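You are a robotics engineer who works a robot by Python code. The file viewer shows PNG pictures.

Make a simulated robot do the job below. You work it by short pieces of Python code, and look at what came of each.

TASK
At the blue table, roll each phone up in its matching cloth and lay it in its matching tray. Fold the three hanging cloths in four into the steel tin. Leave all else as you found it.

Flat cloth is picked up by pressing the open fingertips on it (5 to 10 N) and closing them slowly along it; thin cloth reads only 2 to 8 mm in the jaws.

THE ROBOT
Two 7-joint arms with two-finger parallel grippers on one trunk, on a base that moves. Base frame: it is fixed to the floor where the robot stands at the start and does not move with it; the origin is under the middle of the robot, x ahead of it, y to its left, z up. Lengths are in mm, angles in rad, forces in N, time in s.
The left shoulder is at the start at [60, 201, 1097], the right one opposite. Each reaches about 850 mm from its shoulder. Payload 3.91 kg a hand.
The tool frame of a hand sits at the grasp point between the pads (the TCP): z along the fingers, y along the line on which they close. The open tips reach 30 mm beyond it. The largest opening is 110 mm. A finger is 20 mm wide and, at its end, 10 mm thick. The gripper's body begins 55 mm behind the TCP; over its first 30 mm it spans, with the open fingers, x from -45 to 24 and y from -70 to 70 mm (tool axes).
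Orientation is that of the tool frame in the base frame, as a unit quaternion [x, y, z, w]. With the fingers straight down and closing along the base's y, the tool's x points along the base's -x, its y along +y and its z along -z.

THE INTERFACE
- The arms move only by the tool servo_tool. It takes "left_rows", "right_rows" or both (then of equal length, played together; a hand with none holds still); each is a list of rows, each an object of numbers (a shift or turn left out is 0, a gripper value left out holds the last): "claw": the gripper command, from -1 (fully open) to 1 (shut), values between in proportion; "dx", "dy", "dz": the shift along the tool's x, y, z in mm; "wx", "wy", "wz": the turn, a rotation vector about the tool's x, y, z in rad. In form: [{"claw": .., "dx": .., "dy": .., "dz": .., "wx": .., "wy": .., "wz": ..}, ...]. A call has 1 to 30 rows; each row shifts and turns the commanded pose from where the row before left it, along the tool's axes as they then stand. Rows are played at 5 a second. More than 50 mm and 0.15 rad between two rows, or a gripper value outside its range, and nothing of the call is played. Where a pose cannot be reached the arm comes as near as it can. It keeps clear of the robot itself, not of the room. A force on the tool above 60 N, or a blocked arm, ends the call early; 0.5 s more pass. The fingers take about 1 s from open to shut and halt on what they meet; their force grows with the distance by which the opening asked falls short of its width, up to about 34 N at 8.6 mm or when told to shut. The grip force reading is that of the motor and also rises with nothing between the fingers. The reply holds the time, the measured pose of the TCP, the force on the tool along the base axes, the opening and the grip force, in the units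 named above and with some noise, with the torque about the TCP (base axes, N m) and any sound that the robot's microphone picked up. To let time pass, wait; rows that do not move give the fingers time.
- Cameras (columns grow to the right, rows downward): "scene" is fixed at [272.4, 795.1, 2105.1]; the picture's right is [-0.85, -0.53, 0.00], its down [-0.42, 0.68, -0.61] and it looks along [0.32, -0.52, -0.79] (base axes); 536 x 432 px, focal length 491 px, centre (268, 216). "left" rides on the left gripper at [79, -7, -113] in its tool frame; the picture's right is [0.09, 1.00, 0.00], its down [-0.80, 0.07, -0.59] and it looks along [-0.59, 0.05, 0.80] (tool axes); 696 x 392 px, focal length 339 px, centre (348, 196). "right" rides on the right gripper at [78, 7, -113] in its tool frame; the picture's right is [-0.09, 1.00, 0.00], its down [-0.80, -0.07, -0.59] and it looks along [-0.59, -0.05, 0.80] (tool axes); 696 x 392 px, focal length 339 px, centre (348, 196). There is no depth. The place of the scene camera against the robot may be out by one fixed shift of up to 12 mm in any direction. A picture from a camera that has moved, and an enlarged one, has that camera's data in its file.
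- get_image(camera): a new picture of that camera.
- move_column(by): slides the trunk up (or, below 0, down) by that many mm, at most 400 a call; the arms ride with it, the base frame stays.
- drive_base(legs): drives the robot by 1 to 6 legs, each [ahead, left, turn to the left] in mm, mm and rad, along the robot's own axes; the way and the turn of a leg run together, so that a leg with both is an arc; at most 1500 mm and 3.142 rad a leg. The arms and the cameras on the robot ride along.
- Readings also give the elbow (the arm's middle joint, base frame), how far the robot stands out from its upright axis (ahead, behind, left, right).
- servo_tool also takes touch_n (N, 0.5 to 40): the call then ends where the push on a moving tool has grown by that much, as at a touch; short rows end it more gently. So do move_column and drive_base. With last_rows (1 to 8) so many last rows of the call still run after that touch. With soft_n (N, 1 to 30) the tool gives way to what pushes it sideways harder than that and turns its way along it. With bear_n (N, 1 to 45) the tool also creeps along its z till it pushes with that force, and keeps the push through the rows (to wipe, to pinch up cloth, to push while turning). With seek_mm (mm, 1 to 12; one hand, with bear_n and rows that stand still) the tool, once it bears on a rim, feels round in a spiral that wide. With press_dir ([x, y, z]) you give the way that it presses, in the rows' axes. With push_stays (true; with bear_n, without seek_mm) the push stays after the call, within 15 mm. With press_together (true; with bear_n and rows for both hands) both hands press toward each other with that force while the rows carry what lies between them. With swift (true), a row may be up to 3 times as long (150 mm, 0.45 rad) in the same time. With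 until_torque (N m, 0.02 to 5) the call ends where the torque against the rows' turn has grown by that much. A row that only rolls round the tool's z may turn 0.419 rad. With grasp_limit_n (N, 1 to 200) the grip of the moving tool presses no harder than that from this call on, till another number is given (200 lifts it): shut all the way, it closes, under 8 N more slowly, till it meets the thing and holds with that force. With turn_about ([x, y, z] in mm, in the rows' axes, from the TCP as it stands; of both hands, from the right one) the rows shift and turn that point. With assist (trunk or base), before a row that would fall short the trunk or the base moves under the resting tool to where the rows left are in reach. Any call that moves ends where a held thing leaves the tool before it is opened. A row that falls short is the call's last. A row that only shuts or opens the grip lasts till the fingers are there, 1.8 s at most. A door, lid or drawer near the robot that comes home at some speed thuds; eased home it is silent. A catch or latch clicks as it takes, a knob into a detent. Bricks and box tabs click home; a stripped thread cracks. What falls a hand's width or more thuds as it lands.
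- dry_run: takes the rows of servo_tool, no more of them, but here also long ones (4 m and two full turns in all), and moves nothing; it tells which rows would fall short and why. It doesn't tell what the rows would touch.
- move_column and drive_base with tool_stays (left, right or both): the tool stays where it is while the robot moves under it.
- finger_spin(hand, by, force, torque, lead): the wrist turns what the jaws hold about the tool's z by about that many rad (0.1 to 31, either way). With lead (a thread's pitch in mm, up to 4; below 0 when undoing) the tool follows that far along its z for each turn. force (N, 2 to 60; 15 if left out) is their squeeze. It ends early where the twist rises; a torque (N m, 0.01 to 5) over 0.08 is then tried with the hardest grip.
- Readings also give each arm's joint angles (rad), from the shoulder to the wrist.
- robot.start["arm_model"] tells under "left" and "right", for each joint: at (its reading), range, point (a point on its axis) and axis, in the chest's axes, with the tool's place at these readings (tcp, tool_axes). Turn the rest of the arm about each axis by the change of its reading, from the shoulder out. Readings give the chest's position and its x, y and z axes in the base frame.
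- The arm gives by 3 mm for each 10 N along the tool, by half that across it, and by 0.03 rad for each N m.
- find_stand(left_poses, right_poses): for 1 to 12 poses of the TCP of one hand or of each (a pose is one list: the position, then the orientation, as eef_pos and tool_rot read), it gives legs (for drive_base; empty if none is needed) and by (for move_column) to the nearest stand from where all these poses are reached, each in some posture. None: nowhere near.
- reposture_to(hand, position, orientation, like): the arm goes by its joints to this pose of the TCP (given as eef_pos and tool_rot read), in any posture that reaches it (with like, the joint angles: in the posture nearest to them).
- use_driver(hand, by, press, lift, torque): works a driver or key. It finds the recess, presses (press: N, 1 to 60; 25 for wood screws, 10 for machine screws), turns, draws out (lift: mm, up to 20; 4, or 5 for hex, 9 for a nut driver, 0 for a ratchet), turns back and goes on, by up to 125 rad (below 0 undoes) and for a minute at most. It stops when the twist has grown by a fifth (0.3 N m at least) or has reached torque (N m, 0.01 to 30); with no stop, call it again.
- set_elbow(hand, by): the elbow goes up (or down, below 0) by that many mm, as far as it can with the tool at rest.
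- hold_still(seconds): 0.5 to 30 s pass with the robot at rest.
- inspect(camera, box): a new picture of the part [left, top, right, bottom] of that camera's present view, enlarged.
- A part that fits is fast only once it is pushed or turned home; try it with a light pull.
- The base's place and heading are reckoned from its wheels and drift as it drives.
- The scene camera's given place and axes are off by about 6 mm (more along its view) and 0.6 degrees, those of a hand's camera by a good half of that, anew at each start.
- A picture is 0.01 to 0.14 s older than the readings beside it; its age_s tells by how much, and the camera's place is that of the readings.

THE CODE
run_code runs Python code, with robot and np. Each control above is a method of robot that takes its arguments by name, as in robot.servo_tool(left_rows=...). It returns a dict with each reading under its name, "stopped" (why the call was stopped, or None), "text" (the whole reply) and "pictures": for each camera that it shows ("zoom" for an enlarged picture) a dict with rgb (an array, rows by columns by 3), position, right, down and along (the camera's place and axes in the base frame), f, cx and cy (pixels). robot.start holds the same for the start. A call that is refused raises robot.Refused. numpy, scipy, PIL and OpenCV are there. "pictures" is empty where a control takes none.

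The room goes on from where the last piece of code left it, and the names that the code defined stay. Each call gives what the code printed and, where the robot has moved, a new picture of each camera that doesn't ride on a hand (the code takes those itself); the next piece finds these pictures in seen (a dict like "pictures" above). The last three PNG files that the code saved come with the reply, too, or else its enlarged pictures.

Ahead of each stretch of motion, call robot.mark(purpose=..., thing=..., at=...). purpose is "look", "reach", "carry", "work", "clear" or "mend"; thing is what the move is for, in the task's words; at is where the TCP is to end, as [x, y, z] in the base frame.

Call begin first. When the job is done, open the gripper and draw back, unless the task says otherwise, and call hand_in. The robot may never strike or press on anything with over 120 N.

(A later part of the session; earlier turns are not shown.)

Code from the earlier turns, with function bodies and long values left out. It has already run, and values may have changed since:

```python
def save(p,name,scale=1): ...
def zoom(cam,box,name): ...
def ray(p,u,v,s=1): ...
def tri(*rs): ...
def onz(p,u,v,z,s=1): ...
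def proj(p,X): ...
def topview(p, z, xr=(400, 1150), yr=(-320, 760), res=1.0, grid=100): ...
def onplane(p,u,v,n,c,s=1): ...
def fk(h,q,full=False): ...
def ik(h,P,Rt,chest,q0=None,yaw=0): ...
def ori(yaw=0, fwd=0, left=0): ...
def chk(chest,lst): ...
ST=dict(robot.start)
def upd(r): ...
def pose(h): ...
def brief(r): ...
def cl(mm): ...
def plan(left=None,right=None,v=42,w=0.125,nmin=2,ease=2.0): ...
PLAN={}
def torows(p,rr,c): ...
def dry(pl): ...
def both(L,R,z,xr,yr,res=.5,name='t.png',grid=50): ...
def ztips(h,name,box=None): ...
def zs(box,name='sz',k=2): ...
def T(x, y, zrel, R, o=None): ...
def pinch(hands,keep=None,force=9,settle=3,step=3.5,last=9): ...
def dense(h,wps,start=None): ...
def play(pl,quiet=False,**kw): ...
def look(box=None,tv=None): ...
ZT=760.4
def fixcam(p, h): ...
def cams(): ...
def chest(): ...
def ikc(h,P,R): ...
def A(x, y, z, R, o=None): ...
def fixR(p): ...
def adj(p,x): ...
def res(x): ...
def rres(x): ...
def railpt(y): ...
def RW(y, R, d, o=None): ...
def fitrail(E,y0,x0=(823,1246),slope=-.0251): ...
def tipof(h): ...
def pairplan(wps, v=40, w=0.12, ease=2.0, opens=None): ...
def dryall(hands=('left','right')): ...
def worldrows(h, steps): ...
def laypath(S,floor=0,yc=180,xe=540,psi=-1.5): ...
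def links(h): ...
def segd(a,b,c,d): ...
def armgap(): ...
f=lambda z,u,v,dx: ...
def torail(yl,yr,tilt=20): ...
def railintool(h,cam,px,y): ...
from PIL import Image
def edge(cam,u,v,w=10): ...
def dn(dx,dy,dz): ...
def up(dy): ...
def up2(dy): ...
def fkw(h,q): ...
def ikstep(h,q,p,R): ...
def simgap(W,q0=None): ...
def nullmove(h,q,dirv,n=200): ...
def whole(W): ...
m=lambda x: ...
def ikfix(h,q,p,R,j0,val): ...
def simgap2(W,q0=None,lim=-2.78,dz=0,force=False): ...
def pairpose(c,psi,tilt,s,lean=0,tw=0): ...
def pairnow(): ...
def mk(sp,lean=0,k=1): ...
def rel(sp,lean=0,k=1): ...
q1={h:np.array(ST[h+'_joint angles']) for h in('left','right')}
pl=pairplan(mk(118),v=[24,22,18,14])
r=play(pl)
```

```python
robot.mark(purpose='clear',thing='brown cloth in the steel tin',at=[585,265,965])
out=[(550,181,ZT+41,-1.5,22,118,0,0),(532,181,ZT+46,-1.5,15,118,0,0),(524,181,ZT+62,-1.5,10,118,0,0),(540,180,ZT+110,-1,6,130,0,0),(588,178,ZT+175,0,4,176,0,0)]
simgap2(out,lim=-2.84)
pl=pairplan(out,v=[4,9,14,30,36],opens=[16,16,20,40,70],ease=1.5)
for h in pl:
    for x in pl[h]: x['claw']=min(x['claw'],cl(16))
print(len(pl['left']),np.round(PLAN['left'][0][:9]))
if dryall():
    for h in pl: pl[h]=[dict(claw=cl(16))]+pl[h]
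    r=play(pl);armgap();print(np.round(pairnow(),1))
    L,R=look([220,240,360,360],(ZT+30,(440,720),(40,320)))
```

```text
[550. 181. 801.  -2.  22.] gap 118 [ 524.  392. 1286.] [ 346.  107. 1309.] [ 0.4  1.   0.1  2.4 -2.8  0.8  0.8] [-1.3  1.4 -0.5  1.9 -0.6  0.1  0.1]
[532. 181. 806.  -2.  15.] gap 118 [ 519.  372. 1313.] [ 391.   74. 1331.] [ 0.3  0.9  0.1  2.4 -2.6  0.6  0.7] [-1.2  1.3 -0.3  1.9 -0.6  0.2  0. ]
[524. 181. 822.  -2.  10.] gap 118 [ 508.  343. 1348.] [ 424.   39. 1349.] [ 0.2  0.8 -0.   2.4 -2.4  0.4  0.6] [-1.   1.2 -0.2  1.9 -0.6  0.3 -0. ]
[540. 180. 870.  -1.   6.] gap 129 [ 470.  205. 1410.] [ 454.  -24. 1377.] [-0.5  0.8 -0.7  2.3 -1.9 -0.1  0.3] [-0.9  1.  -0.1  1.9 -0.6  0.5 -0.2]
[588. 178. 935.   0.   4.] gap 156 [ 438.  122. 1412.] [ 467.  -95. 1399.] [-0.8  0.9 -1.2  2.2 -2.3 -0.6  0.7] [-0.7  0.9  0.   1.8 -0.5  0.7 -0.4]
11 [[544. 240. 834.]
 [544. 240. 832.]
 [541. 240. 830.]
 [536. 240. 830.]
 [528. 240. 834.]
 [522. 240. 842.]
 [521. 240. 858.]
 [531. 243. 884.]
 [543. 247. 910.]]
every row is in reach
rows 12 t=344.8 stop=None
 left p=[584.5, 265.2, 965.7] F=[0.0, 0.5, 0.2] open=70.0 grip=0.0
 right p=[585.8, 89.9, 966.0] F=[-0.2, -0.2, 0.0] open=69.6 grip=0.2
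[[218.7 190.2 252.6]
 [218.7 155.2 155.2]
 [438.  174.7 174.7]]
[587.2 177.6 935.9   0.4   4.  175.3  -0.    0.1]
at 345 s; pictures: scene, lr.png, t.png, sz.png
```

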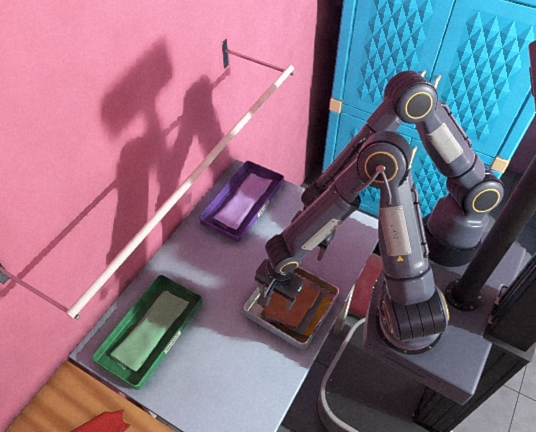

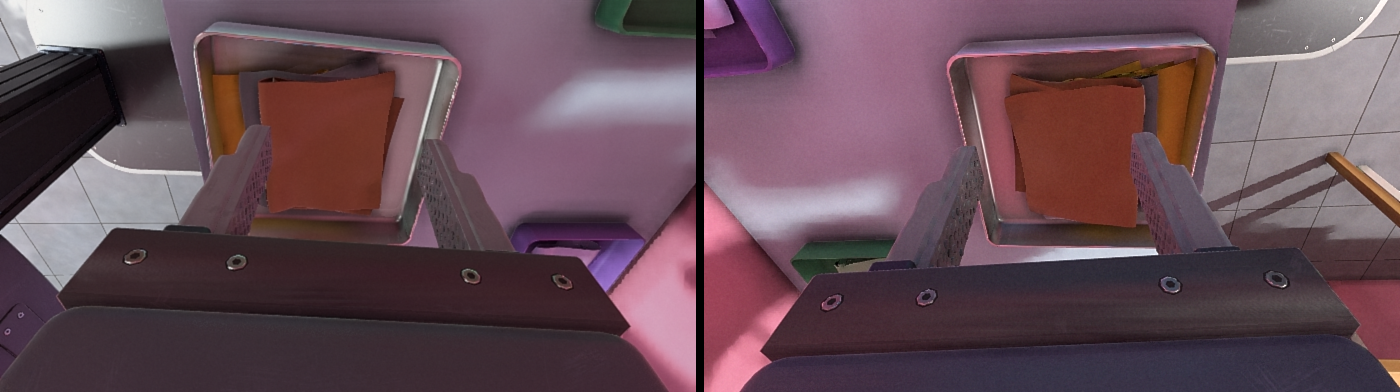

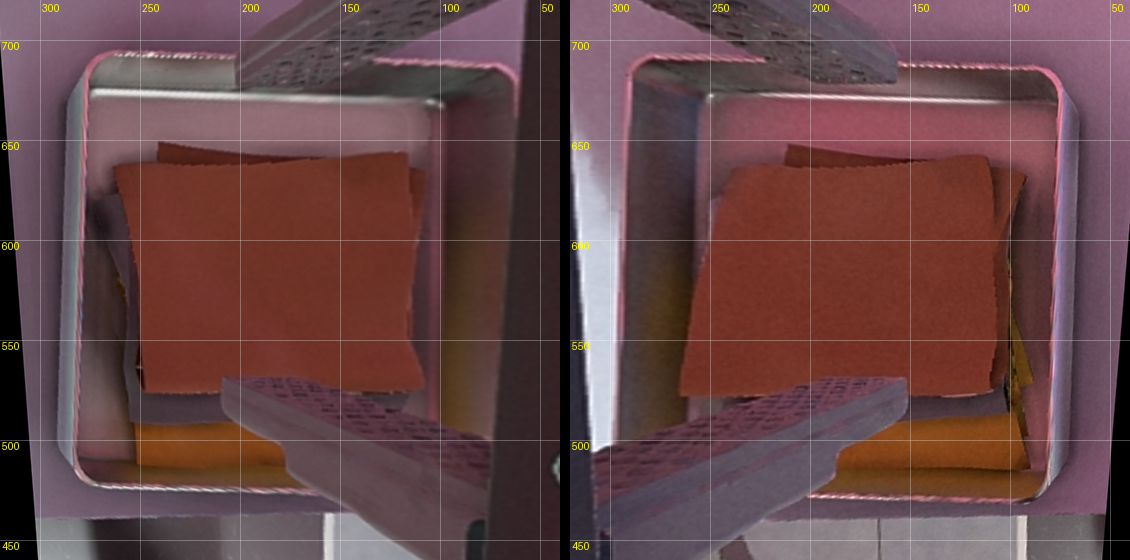

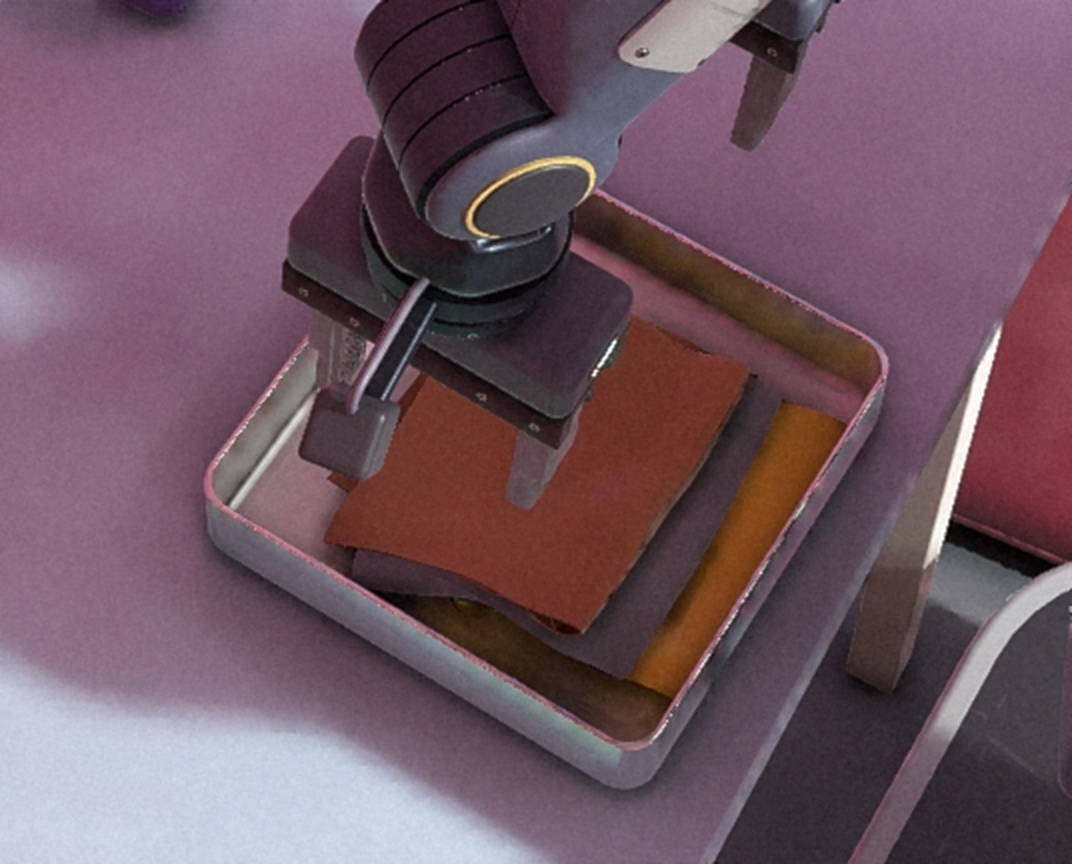

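```python
S0=robot.start['pictures']['scene']['rgb'];S1=robot.get_image(camera='scene')['pictures']['scene']['rgb']
im=Image.new('RGB',(1620,648));im.paste(Image.fromarray(S0).resize((804,648),Image.LANCZOS),(0,0));im.paste(Image.fromarray(S1).resize((804,648),Image.LANCZOS),(814,0));im.save('cmp.png')
a=robot.inspect(camera='scene',box=[185,150,305,250])['pictures']['zoom']['rgb'];b=robot.inspect(camera='scene',box=[75,270,225,392])['pictures']['zoom']['rgb']
im=Image.new('RGB',(1620,648));im.paste(Image.fromarray(a).resize((804,648),Image.LANCZOS),(0,0));im.paste(Image.fromarray(b).resize((804,648),Image.LANCZOS),(814,0));im.save('trays.png')
zl=robot.inspect(camera='left',box=[190,30,470,240])['pictures']['zoom'];zr=fixcam(robot.inspect(camera='right',box=[240,30,520,240])['pictures']['zoom'],'right')
a,b=zl['rgb'],zr['rgb'];print(a.shape)
k=1.5;w,h_=int(a.shape[1]*k),int(a.shape[0]*k)
im=Image.new('RGB',(2*w+10,h_));im.paste(Image.fromarray(a).resize((w,h_),Image.LANCZOS),(0,0));im.paste(Image.fromarray(b).resize((w,h_),Image.LANCZOS),(w+10,0));im.save('tin.png')
for nm,l,r_ in[('near-left corner',(259,82),(1135-704,227)),('near-right corner',(268,208),(1143-704,88))]:
    ol,dl=ray(L,*l);or_,dr=ray(R,*r_);t=np.linalg.lstsq(np.c_[dl,-dr],or_-ol,rcond=None)[0];print(nm,np.round(ol+dl*t[0],1),np.round(or_+dr*t[1],1))
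```

```text
(392, 696, 3)
near-left corner [527.3 252.5 804.8] [525.  252.5 805.2]
near-right corner [524.4 112.2 788.2] [523.9 112.2 788.3]
at 345 s; pictures: cmp.png, trays.png
```

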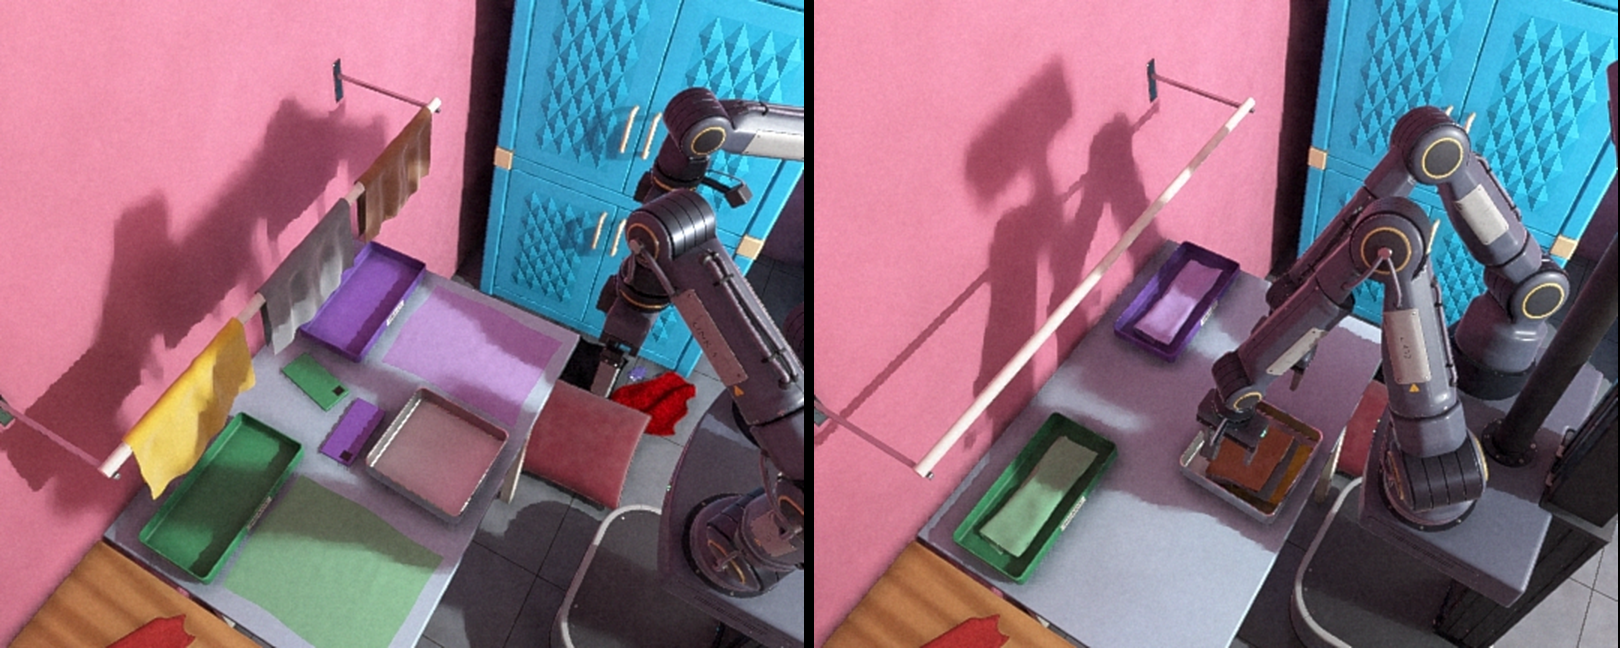

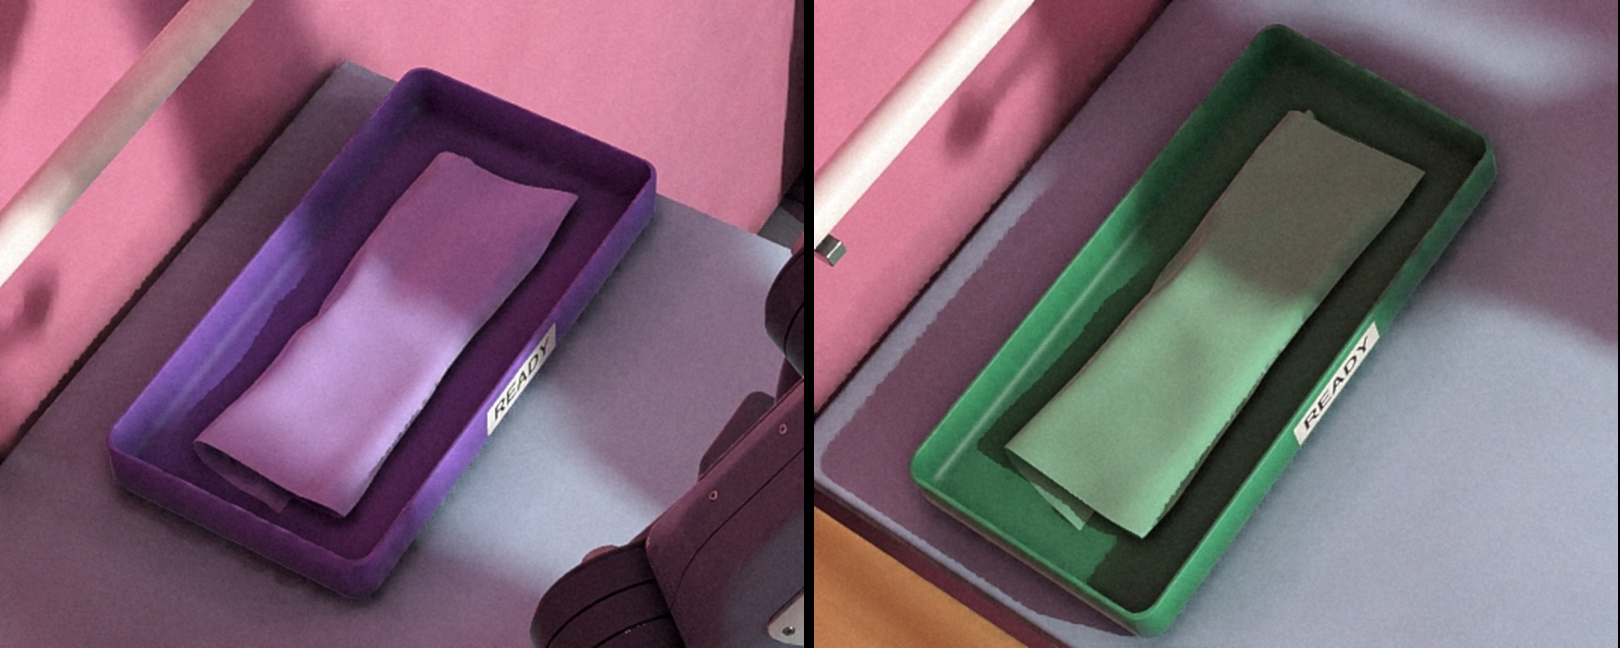

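```python
save(zl,'tl.png',2);save(zr,'tr.png',2)
def orth(S,nm):
    S=dict(S)
    return S
zs([330,190,420,262],'cush')
print(ST['left_opening'],ST['right_opening'],np.round(tipof('left')),np.round(tipof('right')))
```

```text
70.0 69.6 [587. 265. 936.] [588.  90. 936.]
at 345 s; pictures: tl.png, tr.png, cush.png
```

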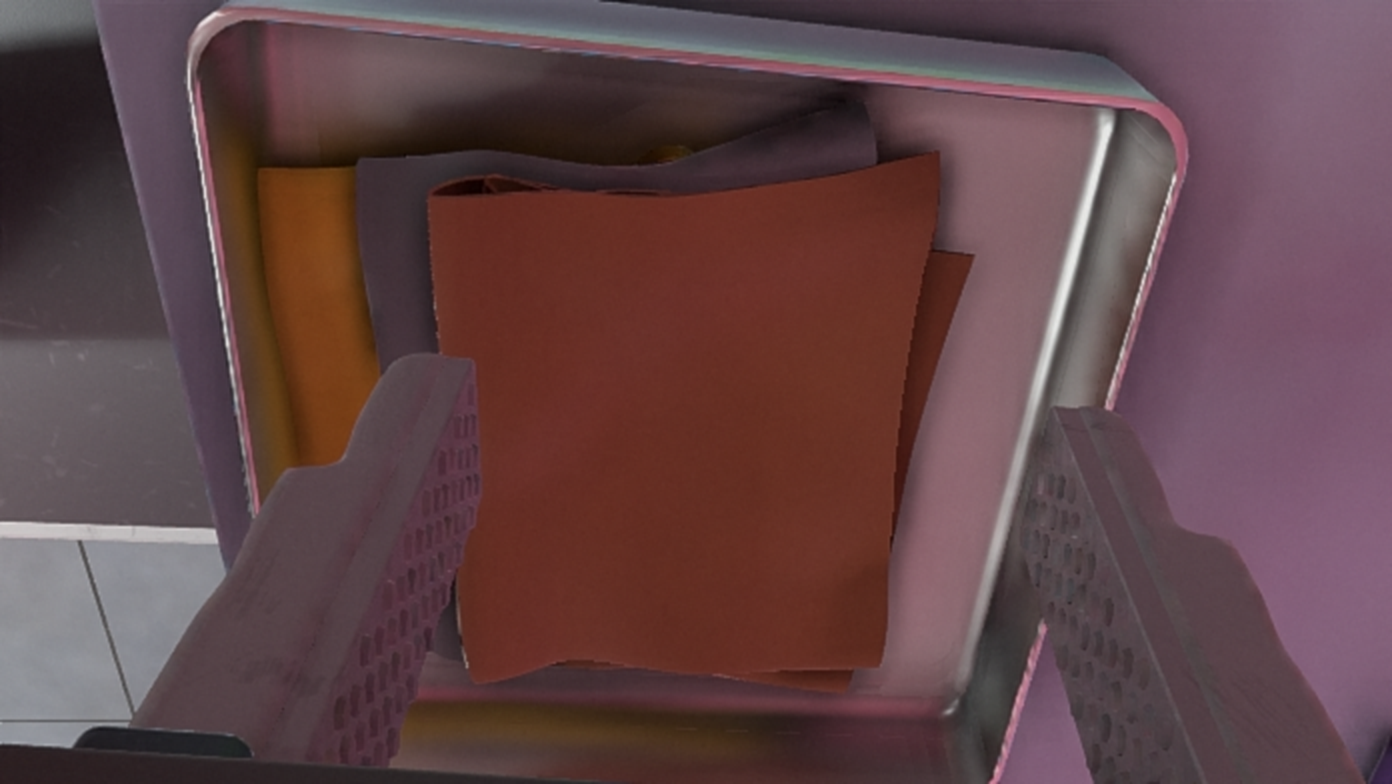

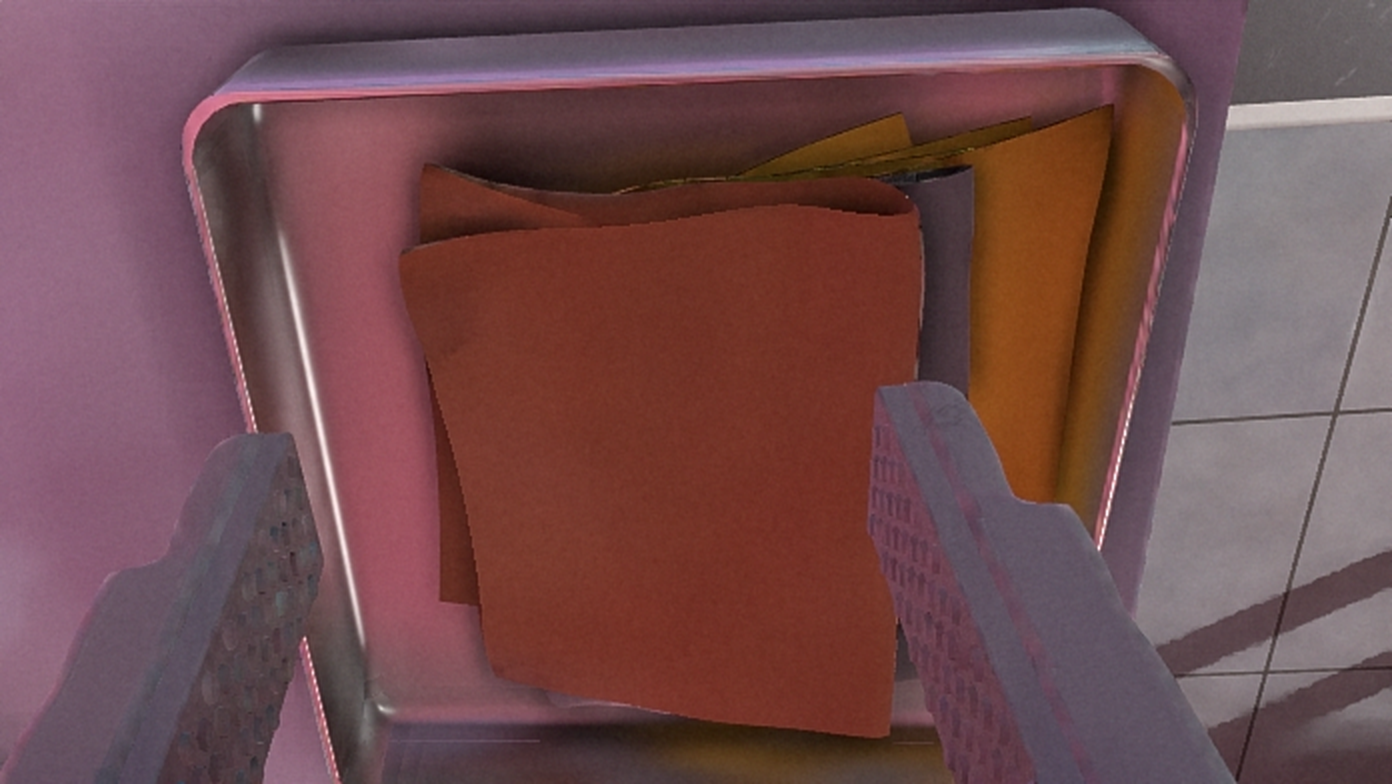

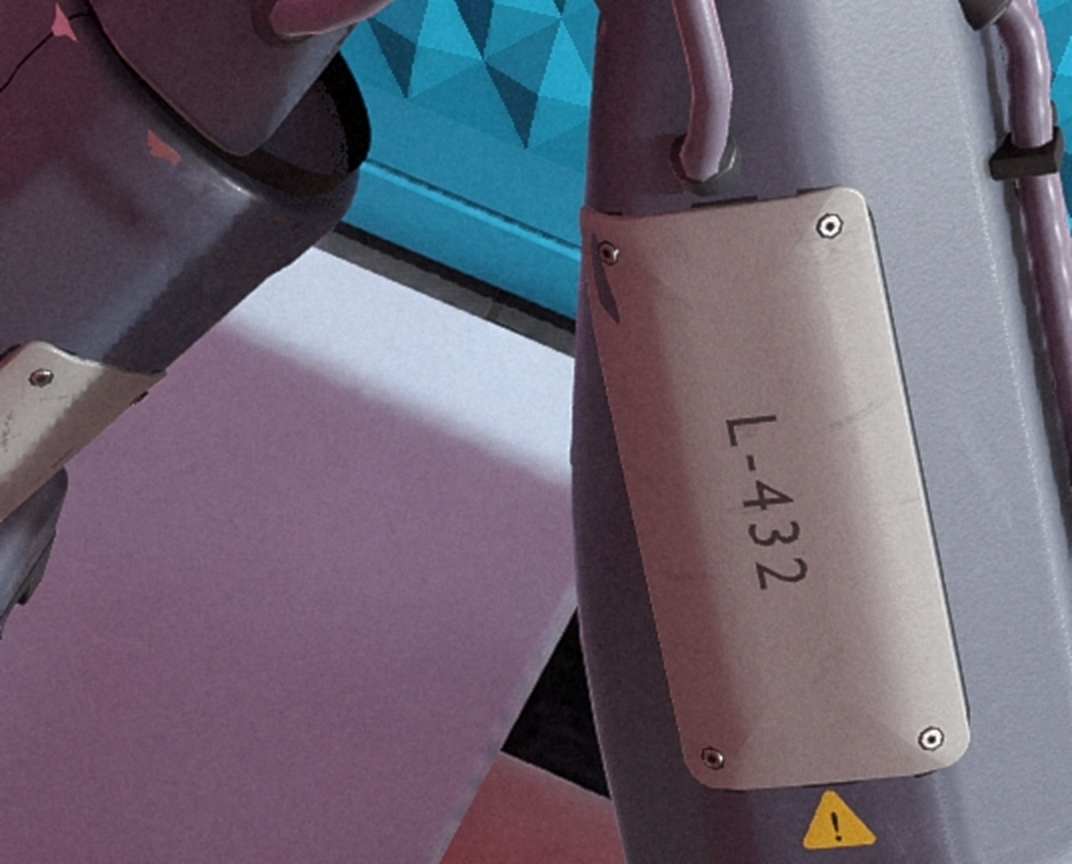

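Request:
hand_in()

```text
Handed in.
```

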